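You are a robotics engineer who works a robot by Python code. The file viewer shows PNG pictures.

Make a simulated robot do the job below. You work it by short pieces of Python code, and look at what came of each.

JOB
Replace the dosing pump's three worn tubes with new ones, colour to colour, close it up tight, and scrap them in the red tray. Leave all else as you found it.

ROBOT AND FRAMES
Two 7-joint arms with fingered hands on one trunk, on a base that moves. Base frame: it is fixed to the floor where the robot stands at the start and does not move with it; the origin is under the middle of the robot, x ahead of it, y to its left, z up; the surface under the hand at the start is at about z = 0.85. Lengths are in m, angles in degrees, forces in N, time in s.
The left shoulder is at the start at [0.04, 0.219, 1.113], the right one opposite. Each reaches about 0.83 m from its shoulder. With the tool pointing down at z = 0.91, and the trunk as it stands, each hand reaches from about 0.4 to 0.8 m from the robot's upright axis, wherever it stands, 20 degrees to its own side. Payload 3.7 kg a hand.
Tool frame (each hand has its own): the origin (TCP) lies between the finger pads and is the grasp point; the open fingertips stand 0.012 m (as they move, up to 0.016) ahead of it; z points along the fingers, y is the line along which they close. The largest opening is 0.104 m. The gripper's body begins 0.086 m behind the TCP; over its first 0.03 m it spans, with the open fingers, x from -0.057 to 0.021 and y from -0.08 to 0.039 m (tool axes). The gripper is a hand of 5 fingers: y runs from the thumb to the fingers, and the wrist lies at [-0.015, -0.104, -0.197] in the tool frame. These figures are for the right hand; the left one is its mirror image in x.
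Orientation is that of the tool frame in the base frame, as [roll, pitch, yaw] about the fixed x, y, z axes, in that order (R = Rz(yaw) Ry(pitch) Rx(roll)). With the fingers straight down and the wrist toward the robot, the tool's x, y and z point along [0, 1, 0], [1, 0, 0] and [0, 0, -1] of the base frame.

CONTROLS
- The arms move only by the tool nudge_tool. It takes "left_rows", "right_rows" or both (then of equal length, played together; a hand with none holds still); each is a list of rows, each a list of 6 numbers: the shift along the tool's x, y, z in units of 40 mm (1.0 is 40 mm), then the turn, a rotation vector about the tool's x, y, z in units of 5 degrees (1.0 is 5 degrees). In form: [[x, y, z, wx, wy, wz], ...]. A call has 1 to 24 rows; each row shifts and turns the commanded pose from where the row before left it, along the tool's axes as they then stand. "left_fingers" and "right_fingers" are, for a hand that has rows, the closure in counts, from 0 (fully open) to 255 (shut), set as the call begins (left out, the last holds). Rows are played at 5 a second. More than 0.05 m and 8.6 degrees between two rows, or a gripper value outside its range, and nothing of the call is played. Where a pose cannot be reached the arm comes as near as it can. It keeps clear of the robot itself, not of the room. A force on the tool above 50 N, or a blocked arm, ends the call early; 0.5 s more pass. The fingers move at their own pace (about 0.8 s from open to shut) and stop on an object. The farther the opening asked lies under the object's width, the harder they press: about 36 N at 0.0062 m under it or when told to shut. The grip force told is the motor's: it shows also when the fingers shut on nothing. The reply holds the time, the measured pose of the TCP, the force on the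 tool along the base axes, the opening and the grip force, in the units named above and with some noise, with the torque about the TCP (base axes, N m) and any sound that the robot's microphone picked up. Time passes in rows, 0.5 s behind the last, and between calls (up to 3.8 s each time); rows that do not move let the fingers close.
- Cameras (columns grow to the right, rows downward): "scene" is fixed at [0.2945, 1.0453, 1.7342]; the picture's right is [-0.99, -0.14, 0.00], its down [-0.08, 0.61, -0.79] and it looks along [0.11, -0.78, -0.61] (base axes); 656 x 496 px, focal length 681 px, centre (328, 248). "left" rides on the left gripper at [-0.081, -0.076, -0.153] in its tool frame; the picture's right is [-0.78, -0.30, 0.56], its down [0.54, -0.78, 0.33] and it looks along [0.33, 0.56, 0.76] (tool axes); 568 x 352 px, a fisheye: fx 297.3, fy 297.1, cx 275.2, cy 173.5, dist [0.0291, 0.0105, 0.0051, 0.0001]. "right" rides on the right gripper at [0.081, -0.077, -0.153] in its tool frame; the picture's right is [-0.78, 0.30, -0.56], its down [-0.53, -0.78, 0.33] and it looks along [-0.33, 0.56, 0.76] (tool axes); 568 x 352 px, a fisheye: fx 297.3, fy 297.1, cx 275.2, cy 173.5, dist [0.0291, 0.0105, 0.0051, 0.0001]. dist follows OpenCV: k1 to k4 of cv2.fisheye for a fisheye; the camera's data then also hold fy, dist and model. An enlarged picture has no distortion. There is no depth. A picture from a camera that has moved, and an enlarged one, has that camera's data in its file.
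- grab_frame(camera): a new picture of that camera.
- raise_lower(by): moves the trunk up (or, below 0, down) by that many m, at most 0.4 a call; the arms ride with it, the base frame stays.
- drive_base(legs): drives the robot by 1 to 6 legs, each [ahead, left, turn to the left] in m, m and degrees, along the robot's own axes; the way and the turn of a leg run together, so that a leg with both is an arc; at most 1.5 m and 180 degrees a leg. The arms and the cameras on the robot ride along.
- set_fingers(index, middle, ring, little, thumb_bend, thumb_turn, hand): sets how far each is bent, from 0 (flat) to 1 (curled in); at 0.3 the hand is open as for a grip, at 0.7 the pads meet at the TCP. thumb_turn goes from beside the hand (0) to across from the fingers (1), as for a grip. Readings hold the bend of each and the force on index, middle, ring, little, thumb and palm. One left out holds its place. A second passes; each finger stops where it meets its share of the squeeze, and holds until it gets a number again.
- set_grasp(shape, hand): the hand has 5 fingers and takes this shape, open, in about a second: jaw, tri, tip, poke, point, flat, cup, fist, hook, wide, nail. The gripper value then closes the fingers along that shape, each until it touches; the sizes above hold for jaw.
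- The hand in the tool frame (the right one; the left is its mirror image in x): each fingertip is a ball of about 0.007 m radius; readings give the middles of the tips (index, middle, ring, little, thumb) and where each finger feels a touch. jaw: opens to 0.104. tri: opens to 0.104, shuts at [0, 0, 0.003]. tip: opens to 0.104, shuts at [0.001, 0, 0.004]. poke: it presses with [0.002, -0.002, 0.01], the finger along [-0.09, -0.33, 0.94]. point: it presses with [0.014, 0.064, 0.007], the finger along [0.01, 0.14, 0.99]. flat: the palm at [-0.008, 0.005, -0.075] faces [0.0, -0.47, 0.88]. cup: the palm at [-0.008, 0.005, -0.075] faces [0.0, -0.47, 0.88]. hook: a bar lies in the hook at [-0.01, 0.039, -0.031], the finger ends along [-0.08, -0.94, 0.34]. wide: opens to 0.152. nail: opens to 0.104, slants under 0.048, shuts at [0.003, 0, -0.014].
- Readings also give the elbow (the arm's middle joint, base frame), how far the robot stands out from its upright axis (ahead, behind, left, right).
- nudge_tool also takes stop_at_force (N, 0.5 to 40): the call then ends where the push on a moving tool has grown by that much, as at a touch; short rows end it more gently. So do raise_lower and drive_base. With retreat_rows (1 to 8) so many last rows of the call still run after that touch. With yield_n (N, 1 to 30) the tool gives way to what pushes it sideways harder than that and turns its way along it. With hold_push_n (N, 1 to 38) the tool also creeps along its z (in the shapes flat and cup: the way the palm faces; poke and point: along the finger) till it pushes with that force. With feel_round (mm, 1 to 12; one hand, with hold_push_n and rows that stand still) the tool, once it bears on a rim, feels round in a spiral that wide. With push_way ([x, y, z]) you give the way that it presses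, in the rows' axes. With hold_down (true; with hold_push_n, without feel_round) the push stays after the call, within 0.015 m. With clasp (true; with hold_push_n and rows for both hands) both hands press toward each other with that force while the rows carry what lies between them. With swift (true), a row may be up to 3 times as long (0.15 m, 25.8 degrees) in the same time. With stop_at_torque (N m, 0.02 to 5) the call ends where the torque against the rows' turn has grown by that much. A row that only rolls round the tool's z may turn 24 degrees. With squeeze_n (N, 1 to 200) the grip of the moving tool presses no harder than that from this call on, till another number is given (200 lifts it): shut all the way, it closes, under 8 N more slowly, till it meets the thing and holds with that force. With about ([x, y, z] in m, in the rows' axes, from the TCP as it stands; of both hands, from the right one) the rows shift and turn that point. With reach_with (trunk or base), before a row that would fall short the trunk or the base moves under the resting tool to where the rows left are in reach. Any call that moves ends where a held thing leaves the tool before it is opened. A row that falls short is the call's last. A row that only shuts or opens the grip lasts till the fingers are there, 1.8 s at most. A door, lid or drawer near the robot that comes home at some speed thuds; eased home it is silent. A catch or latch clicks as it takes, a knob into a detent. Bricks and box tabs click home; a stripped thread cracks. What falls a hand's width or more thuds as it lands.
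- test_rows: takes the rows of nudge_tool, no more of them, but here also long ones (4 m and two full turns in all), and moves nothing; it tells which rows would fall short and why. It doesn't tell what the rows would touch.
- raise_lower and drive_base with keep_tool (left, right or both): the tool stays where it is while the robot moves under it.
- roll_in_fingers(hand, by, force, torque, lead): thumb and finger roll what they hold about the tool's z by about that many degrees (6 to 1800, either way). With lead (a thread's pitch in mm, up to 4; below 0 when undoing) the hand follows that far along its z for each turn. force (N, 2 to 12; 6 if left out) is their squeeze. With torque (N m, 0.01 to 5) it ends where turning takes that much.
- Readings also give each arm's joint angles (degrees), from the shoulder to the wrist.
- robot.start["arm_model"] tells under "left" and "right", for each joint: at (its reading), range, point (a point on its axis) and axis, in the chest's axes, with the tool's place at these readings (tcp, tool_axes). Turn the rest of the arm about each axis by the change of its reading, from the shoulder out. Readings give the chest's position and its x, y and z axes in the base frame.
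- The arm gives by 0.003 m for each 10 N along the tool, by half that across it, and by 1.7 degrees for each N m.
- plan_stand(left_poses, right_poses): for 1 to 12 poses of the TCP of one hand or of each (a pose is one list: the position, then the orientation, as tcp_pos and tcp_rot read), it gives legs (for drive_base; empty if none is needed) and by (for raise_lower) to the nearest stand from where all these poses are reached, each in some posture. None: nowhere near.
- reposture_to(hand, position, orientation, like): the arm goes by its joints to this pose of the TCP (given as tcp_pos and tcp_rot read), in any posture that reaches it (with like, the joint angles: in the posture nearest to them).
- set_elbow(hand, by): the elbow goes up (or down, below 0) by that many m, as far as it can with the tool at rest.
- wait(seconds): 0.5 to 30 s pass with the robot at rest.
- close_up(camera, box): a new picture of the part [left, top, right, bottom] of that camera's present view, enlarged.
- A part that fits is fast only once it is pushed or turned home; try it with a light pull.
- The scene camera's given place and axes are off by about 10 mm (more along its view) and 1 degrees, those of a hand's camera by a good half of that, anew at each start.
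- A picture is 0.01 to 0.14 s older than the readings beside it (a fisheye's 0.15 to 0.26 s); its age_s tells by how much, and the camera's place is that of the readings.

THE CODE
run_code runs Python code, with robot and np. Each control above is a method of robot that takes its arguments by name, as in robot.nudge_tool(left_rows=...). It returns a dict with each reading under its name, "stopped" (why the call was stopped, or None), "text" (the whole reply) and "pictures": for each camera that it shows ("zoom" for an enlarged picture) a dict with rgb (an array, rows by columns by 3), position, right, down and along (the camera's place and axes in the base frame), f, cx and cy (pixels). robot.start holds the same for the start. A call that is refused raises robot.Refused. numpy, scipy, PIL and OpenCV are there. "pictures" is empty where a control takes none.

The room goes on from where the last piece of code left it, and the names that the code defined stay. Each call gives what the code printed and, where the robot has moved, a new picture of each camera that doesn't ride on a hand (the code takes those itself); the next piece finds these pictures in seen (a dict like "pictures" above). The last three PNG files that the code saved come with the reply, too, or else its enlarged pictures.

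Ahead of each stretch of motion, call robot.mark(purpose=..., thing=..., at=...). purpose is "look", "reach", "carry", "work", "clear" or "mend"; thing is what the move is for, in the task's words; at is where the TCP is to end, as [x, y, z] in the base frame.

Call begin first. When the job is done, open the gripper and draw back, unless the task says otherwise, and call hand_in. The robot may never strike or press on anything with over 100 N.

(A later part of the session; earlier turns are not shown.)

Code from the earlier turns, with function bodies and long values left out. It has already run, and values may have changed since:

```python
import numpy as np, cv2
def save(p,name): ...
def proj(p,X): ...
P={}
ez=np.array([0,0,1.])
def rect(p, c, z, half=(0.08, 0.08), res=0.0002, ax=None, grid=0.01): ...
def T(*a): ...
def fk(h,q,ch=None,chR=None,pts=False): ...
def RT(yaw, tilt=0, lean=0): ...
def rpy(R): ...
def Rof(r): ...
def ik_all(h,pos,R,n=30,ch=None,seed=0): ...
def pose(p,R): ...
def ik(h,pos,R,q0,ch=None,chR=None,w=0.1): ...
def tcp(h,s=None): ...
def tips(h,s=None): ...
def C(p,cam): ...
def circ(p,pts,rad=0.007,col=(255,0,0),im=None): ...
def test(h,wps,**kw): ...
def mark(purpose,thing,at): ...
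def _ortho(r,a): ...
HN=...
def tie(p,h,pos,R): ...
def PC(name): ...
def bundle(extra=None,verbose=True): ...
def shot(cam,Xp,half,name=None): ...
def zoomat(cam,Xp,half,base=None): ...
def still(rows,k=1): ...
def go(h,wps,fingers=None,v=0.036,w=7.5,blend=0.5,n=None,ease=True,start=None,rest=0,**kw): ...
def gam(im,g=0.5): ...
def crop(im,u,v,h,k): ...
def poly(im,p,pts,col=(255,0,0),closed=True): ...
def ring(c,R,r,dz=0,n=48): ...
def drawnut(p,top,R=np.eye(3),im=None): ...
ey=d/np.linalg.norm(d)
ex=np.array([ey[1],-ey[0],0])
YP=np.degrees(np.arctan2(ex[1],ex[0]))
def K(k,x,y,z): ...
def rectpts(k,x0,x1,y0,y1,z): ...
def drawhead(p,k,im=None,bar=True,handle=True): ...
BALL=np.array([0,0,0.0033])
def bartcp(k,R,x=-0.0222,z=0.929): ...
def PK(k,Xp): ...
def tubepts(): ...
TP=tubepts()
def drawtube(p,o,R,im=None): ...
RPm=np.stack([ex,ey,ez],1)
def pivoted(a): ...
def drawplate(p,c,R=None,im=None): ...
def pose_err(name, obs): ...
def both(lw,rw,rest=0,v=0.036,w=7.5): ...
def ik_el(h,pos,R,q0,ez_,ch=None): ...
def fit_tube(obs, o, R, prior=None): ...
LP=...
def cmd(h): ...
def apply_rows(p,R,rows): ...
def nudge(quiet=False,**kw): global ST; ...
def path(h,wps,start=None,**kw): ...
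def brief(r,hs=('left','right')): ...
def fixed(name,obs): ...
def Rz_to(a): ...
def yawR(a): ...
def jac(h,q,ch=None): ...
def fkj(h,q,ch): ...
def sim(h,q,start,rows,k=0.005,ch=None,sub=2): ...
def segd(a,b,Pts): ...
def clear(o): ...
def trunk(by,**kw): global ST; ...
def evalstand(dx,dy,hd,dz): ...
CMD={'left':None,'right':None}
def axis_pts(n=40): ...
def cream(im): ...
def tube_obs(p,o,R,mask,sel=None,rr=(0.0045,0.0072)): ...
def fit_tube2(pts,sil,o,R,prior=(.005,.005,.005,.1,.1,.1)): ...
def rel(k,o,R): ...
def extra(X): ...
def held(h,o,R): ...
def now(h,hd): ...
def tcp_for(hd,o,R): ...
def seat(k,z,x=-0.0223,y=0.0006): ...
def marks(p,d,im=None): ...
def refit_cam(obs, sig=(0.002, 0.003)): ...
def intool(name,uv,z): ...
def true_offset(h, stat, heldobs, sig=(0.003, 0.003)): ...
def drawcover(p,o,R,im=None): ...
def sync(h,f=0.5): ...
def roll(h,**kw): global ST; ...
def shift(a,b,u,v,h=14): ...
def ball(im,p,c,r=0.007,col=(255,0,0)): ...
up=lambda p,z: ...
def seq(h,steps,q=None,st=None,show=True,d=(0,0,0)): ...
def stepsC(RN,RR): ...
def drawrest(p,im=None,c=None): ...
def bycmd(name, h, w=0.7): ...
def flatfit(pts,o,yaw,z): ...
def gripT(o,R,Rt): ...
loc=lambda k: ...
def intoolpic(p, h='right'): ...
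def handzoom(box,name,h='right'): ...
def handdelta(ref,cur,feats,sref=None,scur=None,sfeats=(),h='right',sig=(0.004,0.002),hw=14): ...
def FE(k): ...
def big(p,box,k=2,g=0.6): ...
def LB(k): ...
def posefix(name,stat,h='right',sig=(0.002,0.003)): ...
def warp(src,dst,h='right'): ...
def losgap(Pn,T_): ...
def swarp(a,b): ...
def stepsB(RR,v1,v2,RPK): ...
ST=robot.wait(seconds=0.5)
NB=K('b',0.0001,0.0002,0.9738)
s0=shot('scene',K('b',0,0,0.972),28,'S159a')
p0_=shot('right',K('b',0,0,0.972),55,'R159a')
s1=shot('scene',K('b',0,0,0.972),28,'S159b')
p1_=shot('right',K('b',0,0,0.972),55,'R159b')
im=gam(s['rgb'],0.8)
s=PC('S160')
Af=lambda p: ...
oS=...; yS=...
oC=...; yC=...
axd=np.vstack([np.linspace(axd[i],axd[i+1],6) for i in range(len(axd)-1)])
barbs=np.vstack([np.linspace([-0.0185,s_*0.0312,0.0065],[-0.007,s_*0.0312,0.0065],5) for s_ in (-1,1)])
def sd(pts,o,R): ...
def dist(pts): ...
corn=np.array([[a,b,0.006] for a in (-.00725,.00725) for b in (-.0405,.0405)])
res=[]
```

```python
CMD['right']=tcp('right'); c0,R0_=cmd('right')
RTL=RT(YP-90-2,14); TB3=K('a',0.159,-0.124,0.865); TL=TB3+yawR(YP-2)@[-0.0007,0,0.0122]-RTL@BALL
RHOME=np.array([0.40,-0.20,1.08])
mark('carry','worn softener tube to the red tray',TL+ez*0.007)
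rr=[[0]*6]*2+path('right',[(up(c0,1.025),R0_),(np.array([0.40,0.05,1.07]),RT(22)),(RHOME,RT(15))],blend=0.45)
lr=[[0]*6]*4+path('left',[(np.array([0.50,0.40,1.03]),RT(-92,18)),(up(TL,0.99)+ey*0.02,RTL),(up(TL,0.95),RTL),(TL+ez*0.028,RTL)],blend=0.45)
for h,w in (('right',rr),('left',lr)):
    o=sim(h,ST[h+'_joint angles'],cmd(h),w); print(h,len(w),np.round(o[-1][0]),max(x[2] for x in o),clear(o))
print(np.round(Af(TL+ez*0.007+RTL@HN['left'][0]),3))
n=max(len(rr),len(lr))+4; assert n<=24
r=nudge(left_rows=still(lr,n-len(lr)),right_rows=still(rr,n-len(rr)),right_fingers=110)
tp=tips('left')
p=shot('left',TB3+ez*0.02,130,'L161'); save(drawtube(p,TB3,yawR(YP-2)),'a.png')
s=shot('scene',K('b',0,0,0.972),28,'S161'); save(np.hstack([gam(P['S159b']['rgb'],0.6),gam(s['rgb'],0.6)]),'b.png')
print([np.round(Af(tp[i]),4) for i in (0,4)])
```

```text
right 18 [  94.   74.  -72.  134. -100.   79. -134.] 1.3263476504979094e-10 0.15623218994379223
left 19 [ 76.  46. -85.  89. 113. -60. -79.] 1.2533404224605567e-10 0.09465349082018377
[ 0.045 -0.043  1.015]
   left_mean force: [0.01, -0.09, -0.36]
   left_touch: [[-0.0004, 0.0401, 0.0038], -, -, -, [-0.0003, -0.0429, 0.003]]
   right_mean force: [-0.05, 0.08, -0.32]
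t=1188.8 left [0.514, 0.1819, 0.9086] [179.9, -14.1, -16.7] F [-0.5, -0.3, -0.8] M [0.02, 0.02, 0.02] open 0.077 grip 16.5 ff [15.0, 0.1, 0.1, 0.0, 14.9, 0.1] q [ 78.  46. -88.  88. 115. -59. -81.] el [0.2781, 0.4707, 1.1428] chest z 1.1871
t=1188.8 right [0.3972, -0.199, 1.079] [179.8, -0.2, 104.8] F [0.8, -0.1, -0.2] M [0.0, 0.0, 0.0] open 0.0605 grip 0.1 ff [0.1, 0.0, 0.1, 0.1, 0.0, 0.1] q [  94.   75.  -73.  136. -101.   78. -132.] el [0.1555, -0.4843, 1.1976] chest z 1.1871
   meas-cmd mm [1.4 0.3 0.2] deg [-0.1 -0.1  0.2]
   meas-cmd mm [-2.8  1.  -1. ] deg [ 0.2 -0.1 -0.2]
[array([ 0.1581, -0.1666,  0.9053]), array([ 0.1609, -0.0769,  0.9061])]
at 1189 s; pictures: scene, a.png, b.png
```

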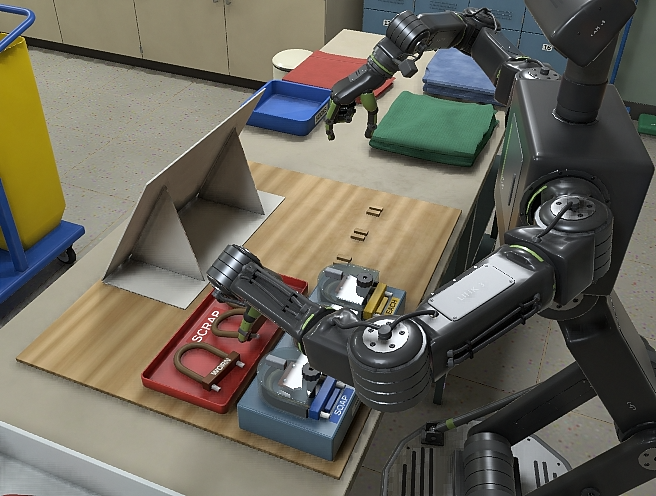

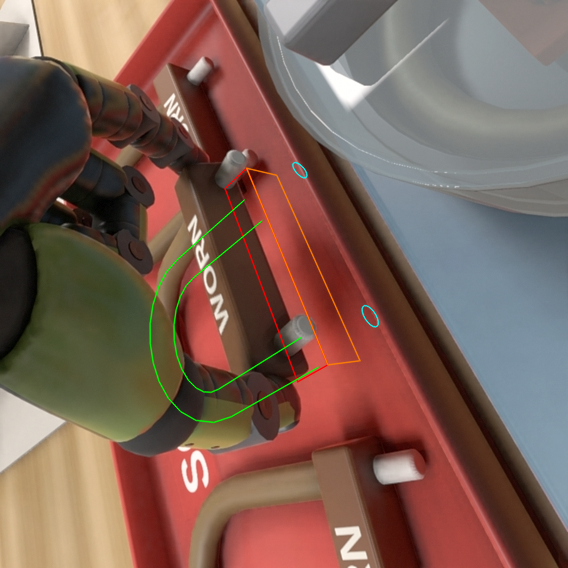

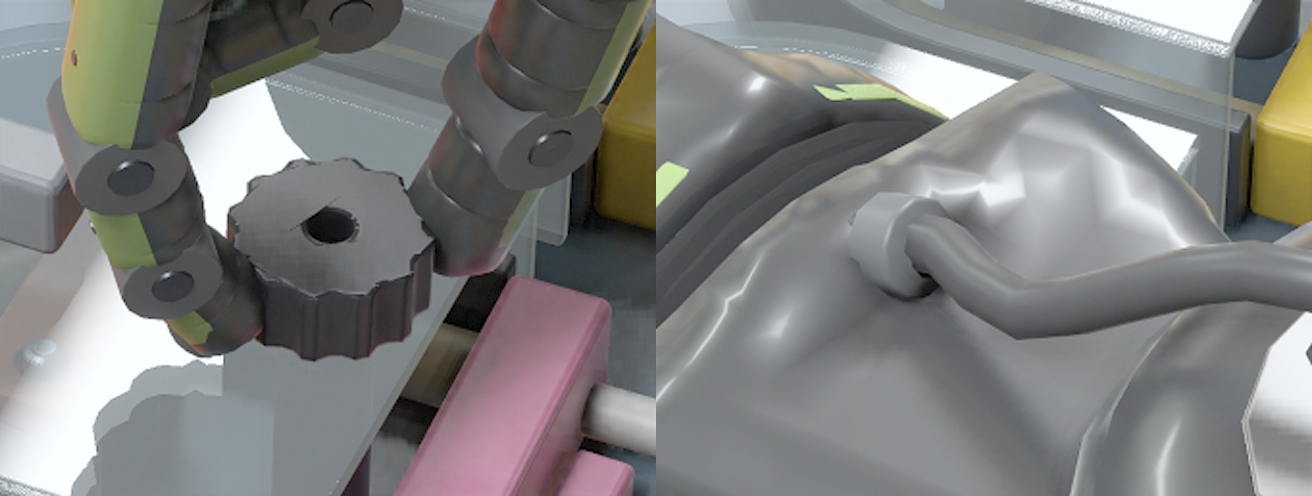

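```python
r=go('left',[(TL+ez*0.005-ey*0.001,RTL)],n=7,ease=False,stop_at_force=2.0)
ST=robot.wait(seconds=0.5); brief(ST,['left']); print(Af(tcp('left')[0]),Af(TL))
p=shot('left',TB3+ez*0.01,130,'L162'); save(drawtube(p,TB3,yawR(YP-2)),'a.png')
s=shot('scene',K('a',0.195,-0.10,0.87),70,'S162'); save(drawtube(s,TB3,yawR(YP-2)),'b.png')
```

```text
left_touch: [[0.0, 0.0395, 0.0034], -, -, -, [0.001, -0.0417, 0.0035]]
t=1190.7 left [0.5135, 0.1807, 0.8844] [180.0, -14.4, -16.7] F [-1.2, 0.3, 0.4] M [0.0, -0.08, -0.04] open 0.077 grip 15.9 ff [14.9, 0.0, 0.0, 0.0, 14.9, 0.1] q [ 76.  46. -88.  87. 114. -57. -83.] el [0.2785, 0.4683, 1.1292] chest z 1.1871
   meas-cmd mm [ 1.2  0.1 -1. ] deg [-0.1 -0.4  0.2]
   left_mean force: [-0.79, -0.21, 0.9]
   left_touch: [[0.0001, 0.0406, 0.0037], -, -, -, [0.0001, -0.041, 0.0026]]
t=1191.2 left [0.5135, 0.1807, 0.8846] [180.0, -14.4, -16.7] F [-1.0, 0.1, 0.5] M [-0.04, -0.11, 0.0] open 0.0766 grip 16.0 ff [15.3, 0.0, 0.0, 0.0, 15.3, 0.0] q [ 76.  46. -88.  87. 114. -57. -83.] el [0.2785, 0.4683, 1.1292] chest z 1.1871
[ 0.1586 -0.1245  0.8846] [ 0.1575 -0.1239  0.8804]
at 1191 s; pictures: scene, a.png, b.png
```

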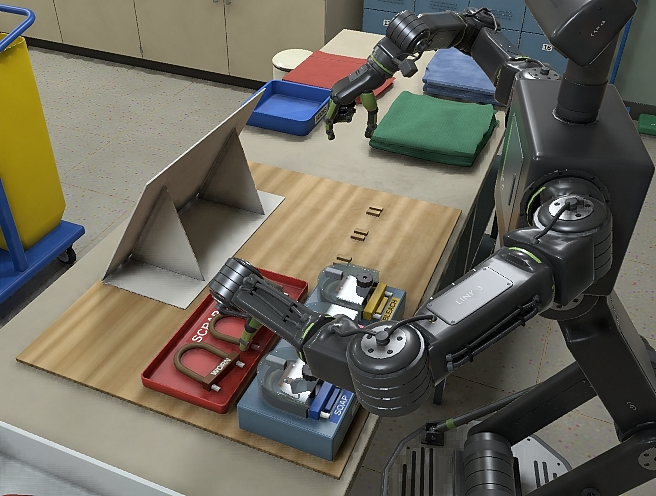

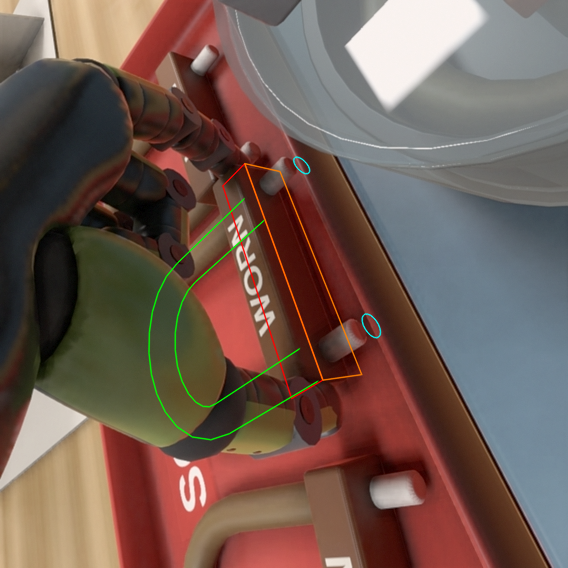

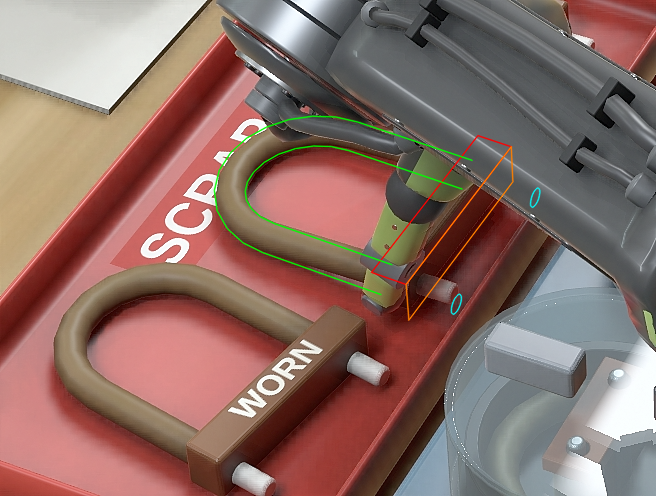

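```python
c0=cmd('left')[0]; LHOME=np.array([0.42,0.54,1.08])
mark('clear','worn softener tube',LHOME)
lr=[[0]*6]*3+path('left',[(up(c0,0.97),RTL),(np.array([0.51,0.33,1.05]),RT(-98,8)),(LHOME,RT(-80))],blend=0.45)
o=sim('left',ST['left_joint angles'],cmd('left'),lr); print(len(lr),np.round(o[-1][0]),max(x[2] for x in o),clear(o))
r=nudge(left_rows=still(lr,2),left_fingers=38)
s=shot('scene',K('a',0.205,-0.115,0.87),95,'S163t'); save(s,'a.png')
s=shot('scene',K('b',0.01,0,0.94),85,'S163p'); save(s,'b.png')
s=shot('scene',K('b',0,0,0.972),28,'S163'); save(np.hstack([gam(P['S159b']['rgb'],0.6),gam(s['rgb'],0.6)]),'c.png')
```

```text
19 [  94.   76.  -76.   63.  121. -105.  -83.] 3.5393375657148746e-10 0.07521646664854967
   left_mean force: [0.19, 0.46, 0.2]
t=1196.8 left [0.4192, 0.5411, 1.079] [179.9, 0.0, 10.3] F [0.2, 0.6, 0.1] M [0.04, -0.02, 0.02] open 0.0884 grip 0.0 ff [0.1, 0.0, 0.0, 0.0, 0.1, 0.0] q [  99.   76.  -82.   63.  123. -104.  -84.] el [0.1446, 0.5554, 1.2039] chest z 1.1862
   meas-cmd mm [-0.8  1.1 -1. ] deg [-0.1 -0.   0.3]
at 1197 s; pictures: scene, a.png, b.png, c.png
```

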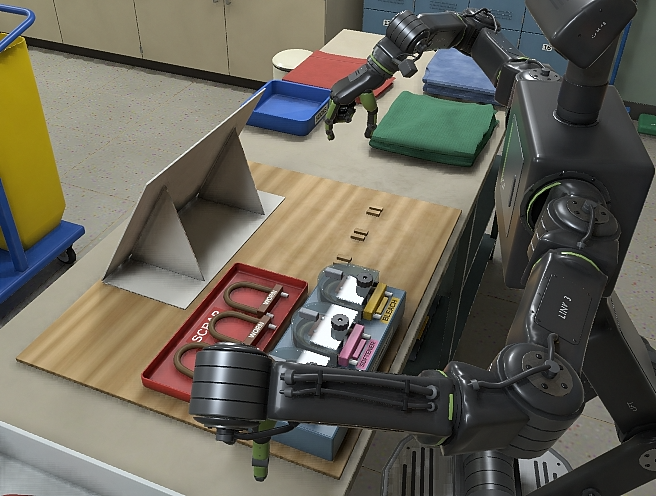

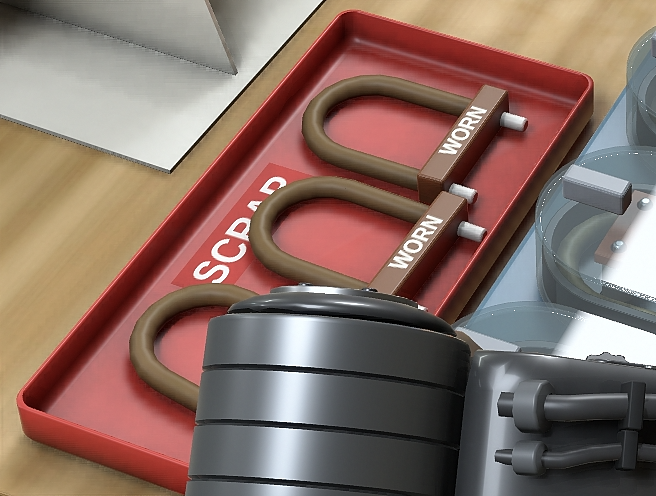

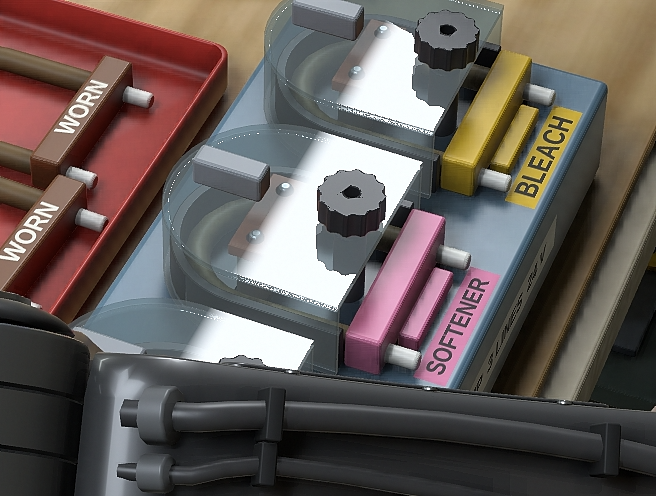

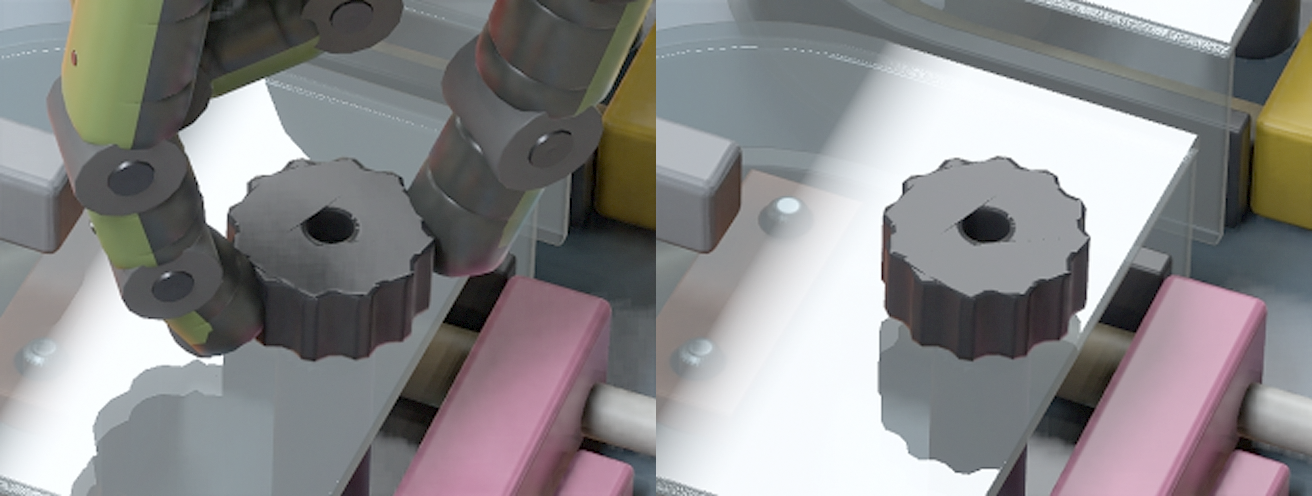

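```python
p=shot('left',K('a',0.06,-0.06,0.93),110,'L164'); im=drawnut(p,K('a',0,0,0.9764),im=gam(p['rgb'],0.8)); drawcover(p,K('a',0,0.0006,0.959),RPm,im=im); save(im,'a.png')
g=robot.grab_frame(camera='scene')['pictures']['scene']; save(np.hstack([robot.start['pictures']['scene']['rgb'],g['rgb']]),'b.png')
a=robot.grab_frame(camera='left')['pictures']['left']; b=robot.grab_frame(camera='right')['pictures']['right']; save(np.hstack([a['rgb'],b['rgb']]),'c.png')
g0=robot.start['pictures']['scene']
for nm,(u,v) in dict(sign=(185,305),signtop=(262,92),tray=(146,380),trayR=(238,267),rest2=(359,236),rest3=(374,211),board=(459,210),bluetray=(300,105),green=(400,125),pumpR=(402,293)).items():
    print(nm,*shift(g0,g,u,v,9),end=' | ')
```

```text
sign [-0.1333 -0.093 ] 0.98 | signtop [-0.0593 -0.0451] 0.99 | tray [-0.1475 -0.0111] 0.99 | trayR [ -8.3404 -13.4758] 0.38 | rest2 [-0.0767 -0.0246] 0.92 | rest3 [  0.4229 -13.3471] 0.59 | board [-13.5069  -2.2645] 0.28 | bluetray [-1.2038 -4.8758] 0.23 | green [-0.0656  0.0897] 0.27 | pumpR [ 0.0001 -0.0546] 0.81 |
at 1197 s; pictures: a.png, b.png, c.png
```

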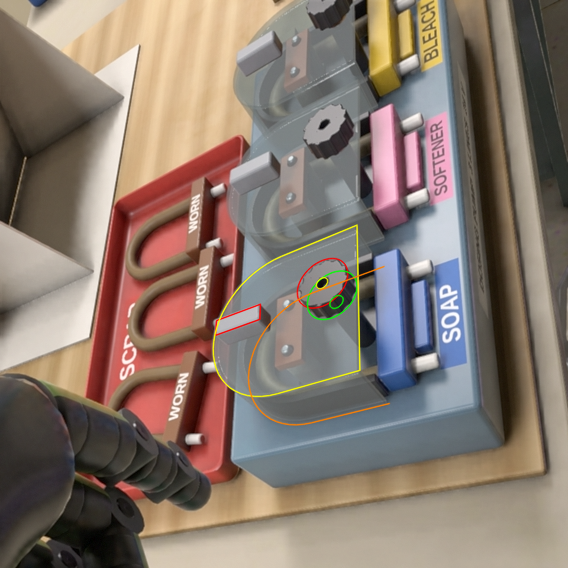

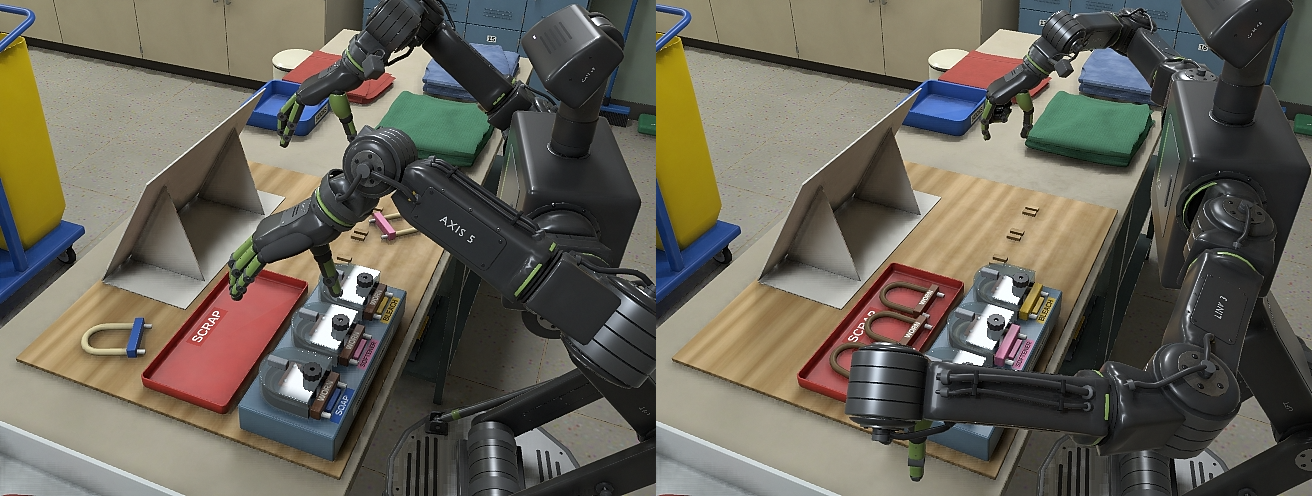

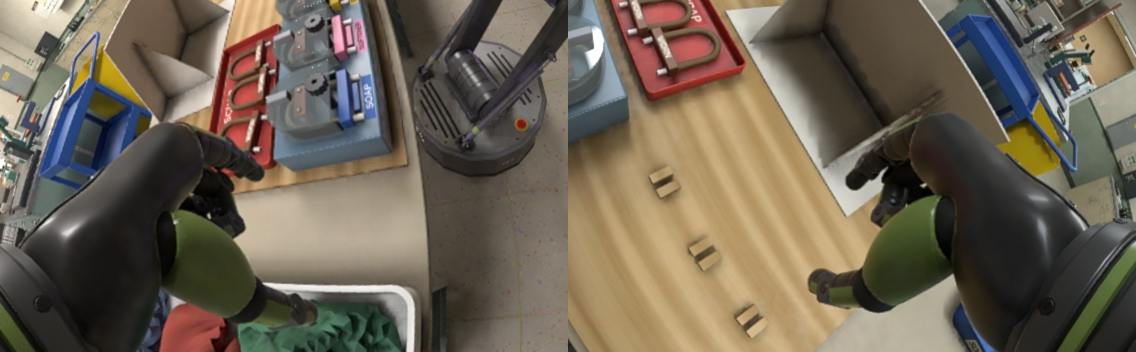

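```python
s=shot('scene',K('c',0,0,0.972),28,'S165c')
a=PC('S83a'); u,v=np.round(proj(a,K('a',0,0,0.972))[0]).astype(int)
A=a['rgb']; B=swarp(PC('S160'),a)
C0=swarp(PC('S_soap'),a)
h=int(0.022*a['f']/1.05)
def cr(im): return cv2.resize(gam(im,0.6)[max(0,v-h):v+h,max(0,u-h):u+h],(420,420),interpolation=cv2.INTER_CUBIC)
save(np.hstack([cr(C0),cr(A),cr(B)]),'a.png')
save(np.hstack([gam(P['S123']['rgb'],0.6),gam(s['rgb'],0.6)]),'b.png')
print(ST['left_opening'],ST['right_opening'],ST['left_tcp_pos'],ST['right_tcp_pos'])
```

```text
0.0884 0.0605 [0.4192, 0.5411, 1.079] [0.3988, -0.1985, 1.0797]
at 1197 s; pictures: a.png, b.png
```

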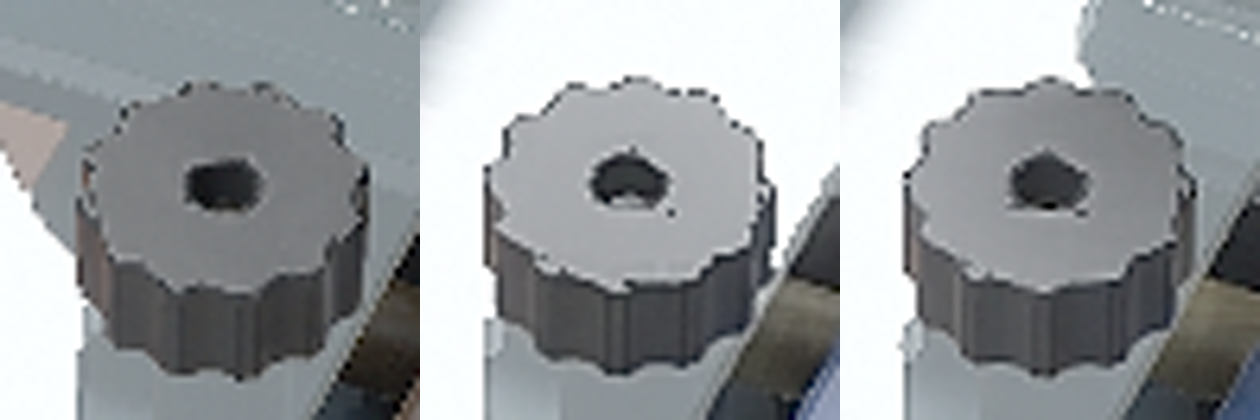

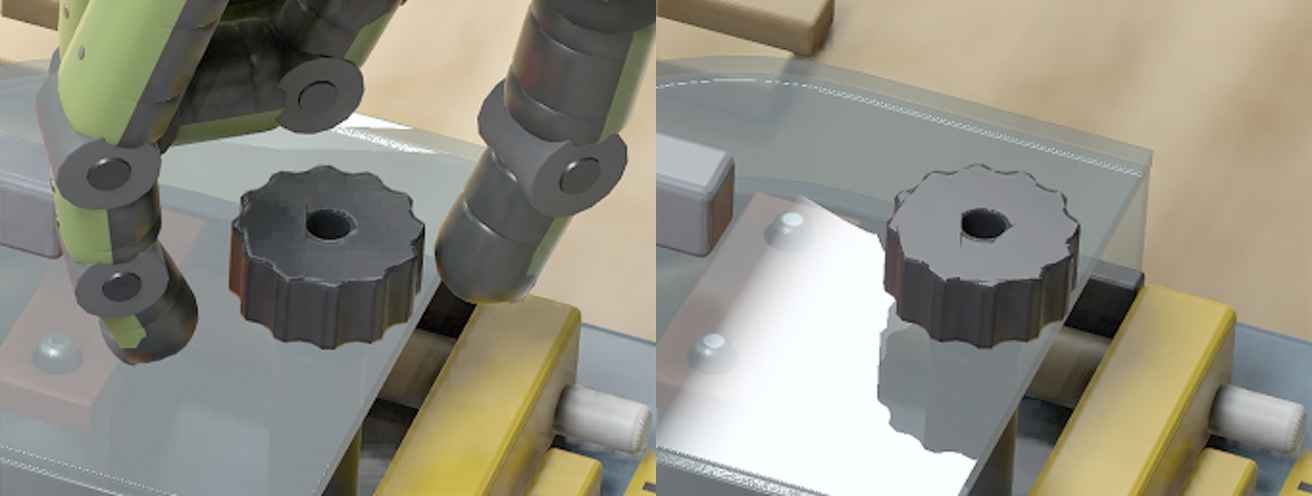

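```python
mark('clear','dosing pump',tcp('right')[0])
r=nudge(left_rows=[[0]*6]*2,right_rows=[[0]*6]*2,left_fingers=0,right_fingers=0)
```

```text
left_mean force: [0.07, -0.03, -0.01]
   right_mean force: [0.03, 0.02, 0.08]
t=1202.7 left [0.4193, 0.541, 1.079] [179.9, 0.0, 10.3] F [0.2, -0.6, 0.2] M [0.02, -0.01, 0.01] open 0.0972 grip 0.2 ff [0.0, 0.0, 0.1, 0.1, 0.0, 0.0] q [  99.   76.  -82.   63.  123. -104.  -84.] el [0.1446, 0.5554, 1.2039] chest z 1.1862
t=1202.7 right [0.398, -0.199, 1.0814] [179.8, -0.1, 104.8] F [-0.2, 0.1, 0.6] M [-0.02, 0.01, 0.0] open 0.097 grip 0.0 ff [0.0, 0.1, 0.0, 0.0, 0.1, 0.0] q [  94.   75.  -72.  135. -101.   79. -133.] el [0.155, -0.4831, 1.2011] chest z 1.1862
   meas-cmd mm [-0.7  1.  -1. ] deg [-0.1 -0.   0.3]
   meas-cmd mm [-2.   1.   1.4] deg [ 0.1 -0.2 -0.2]
at 1203 s; pictures: scene
```

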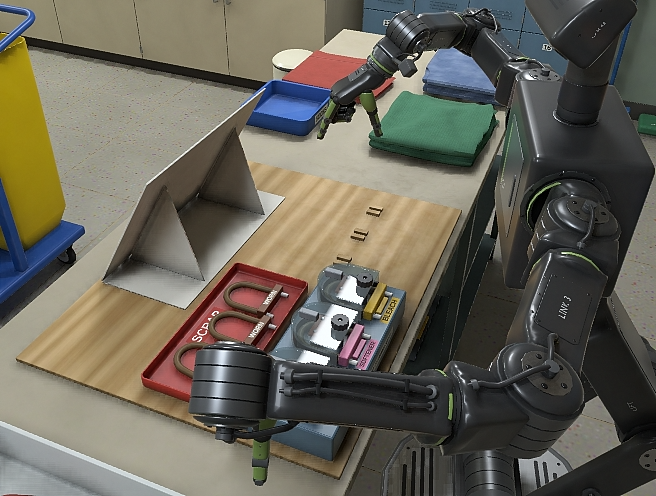

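Request:
hand_in()

```text
Handed in.
```

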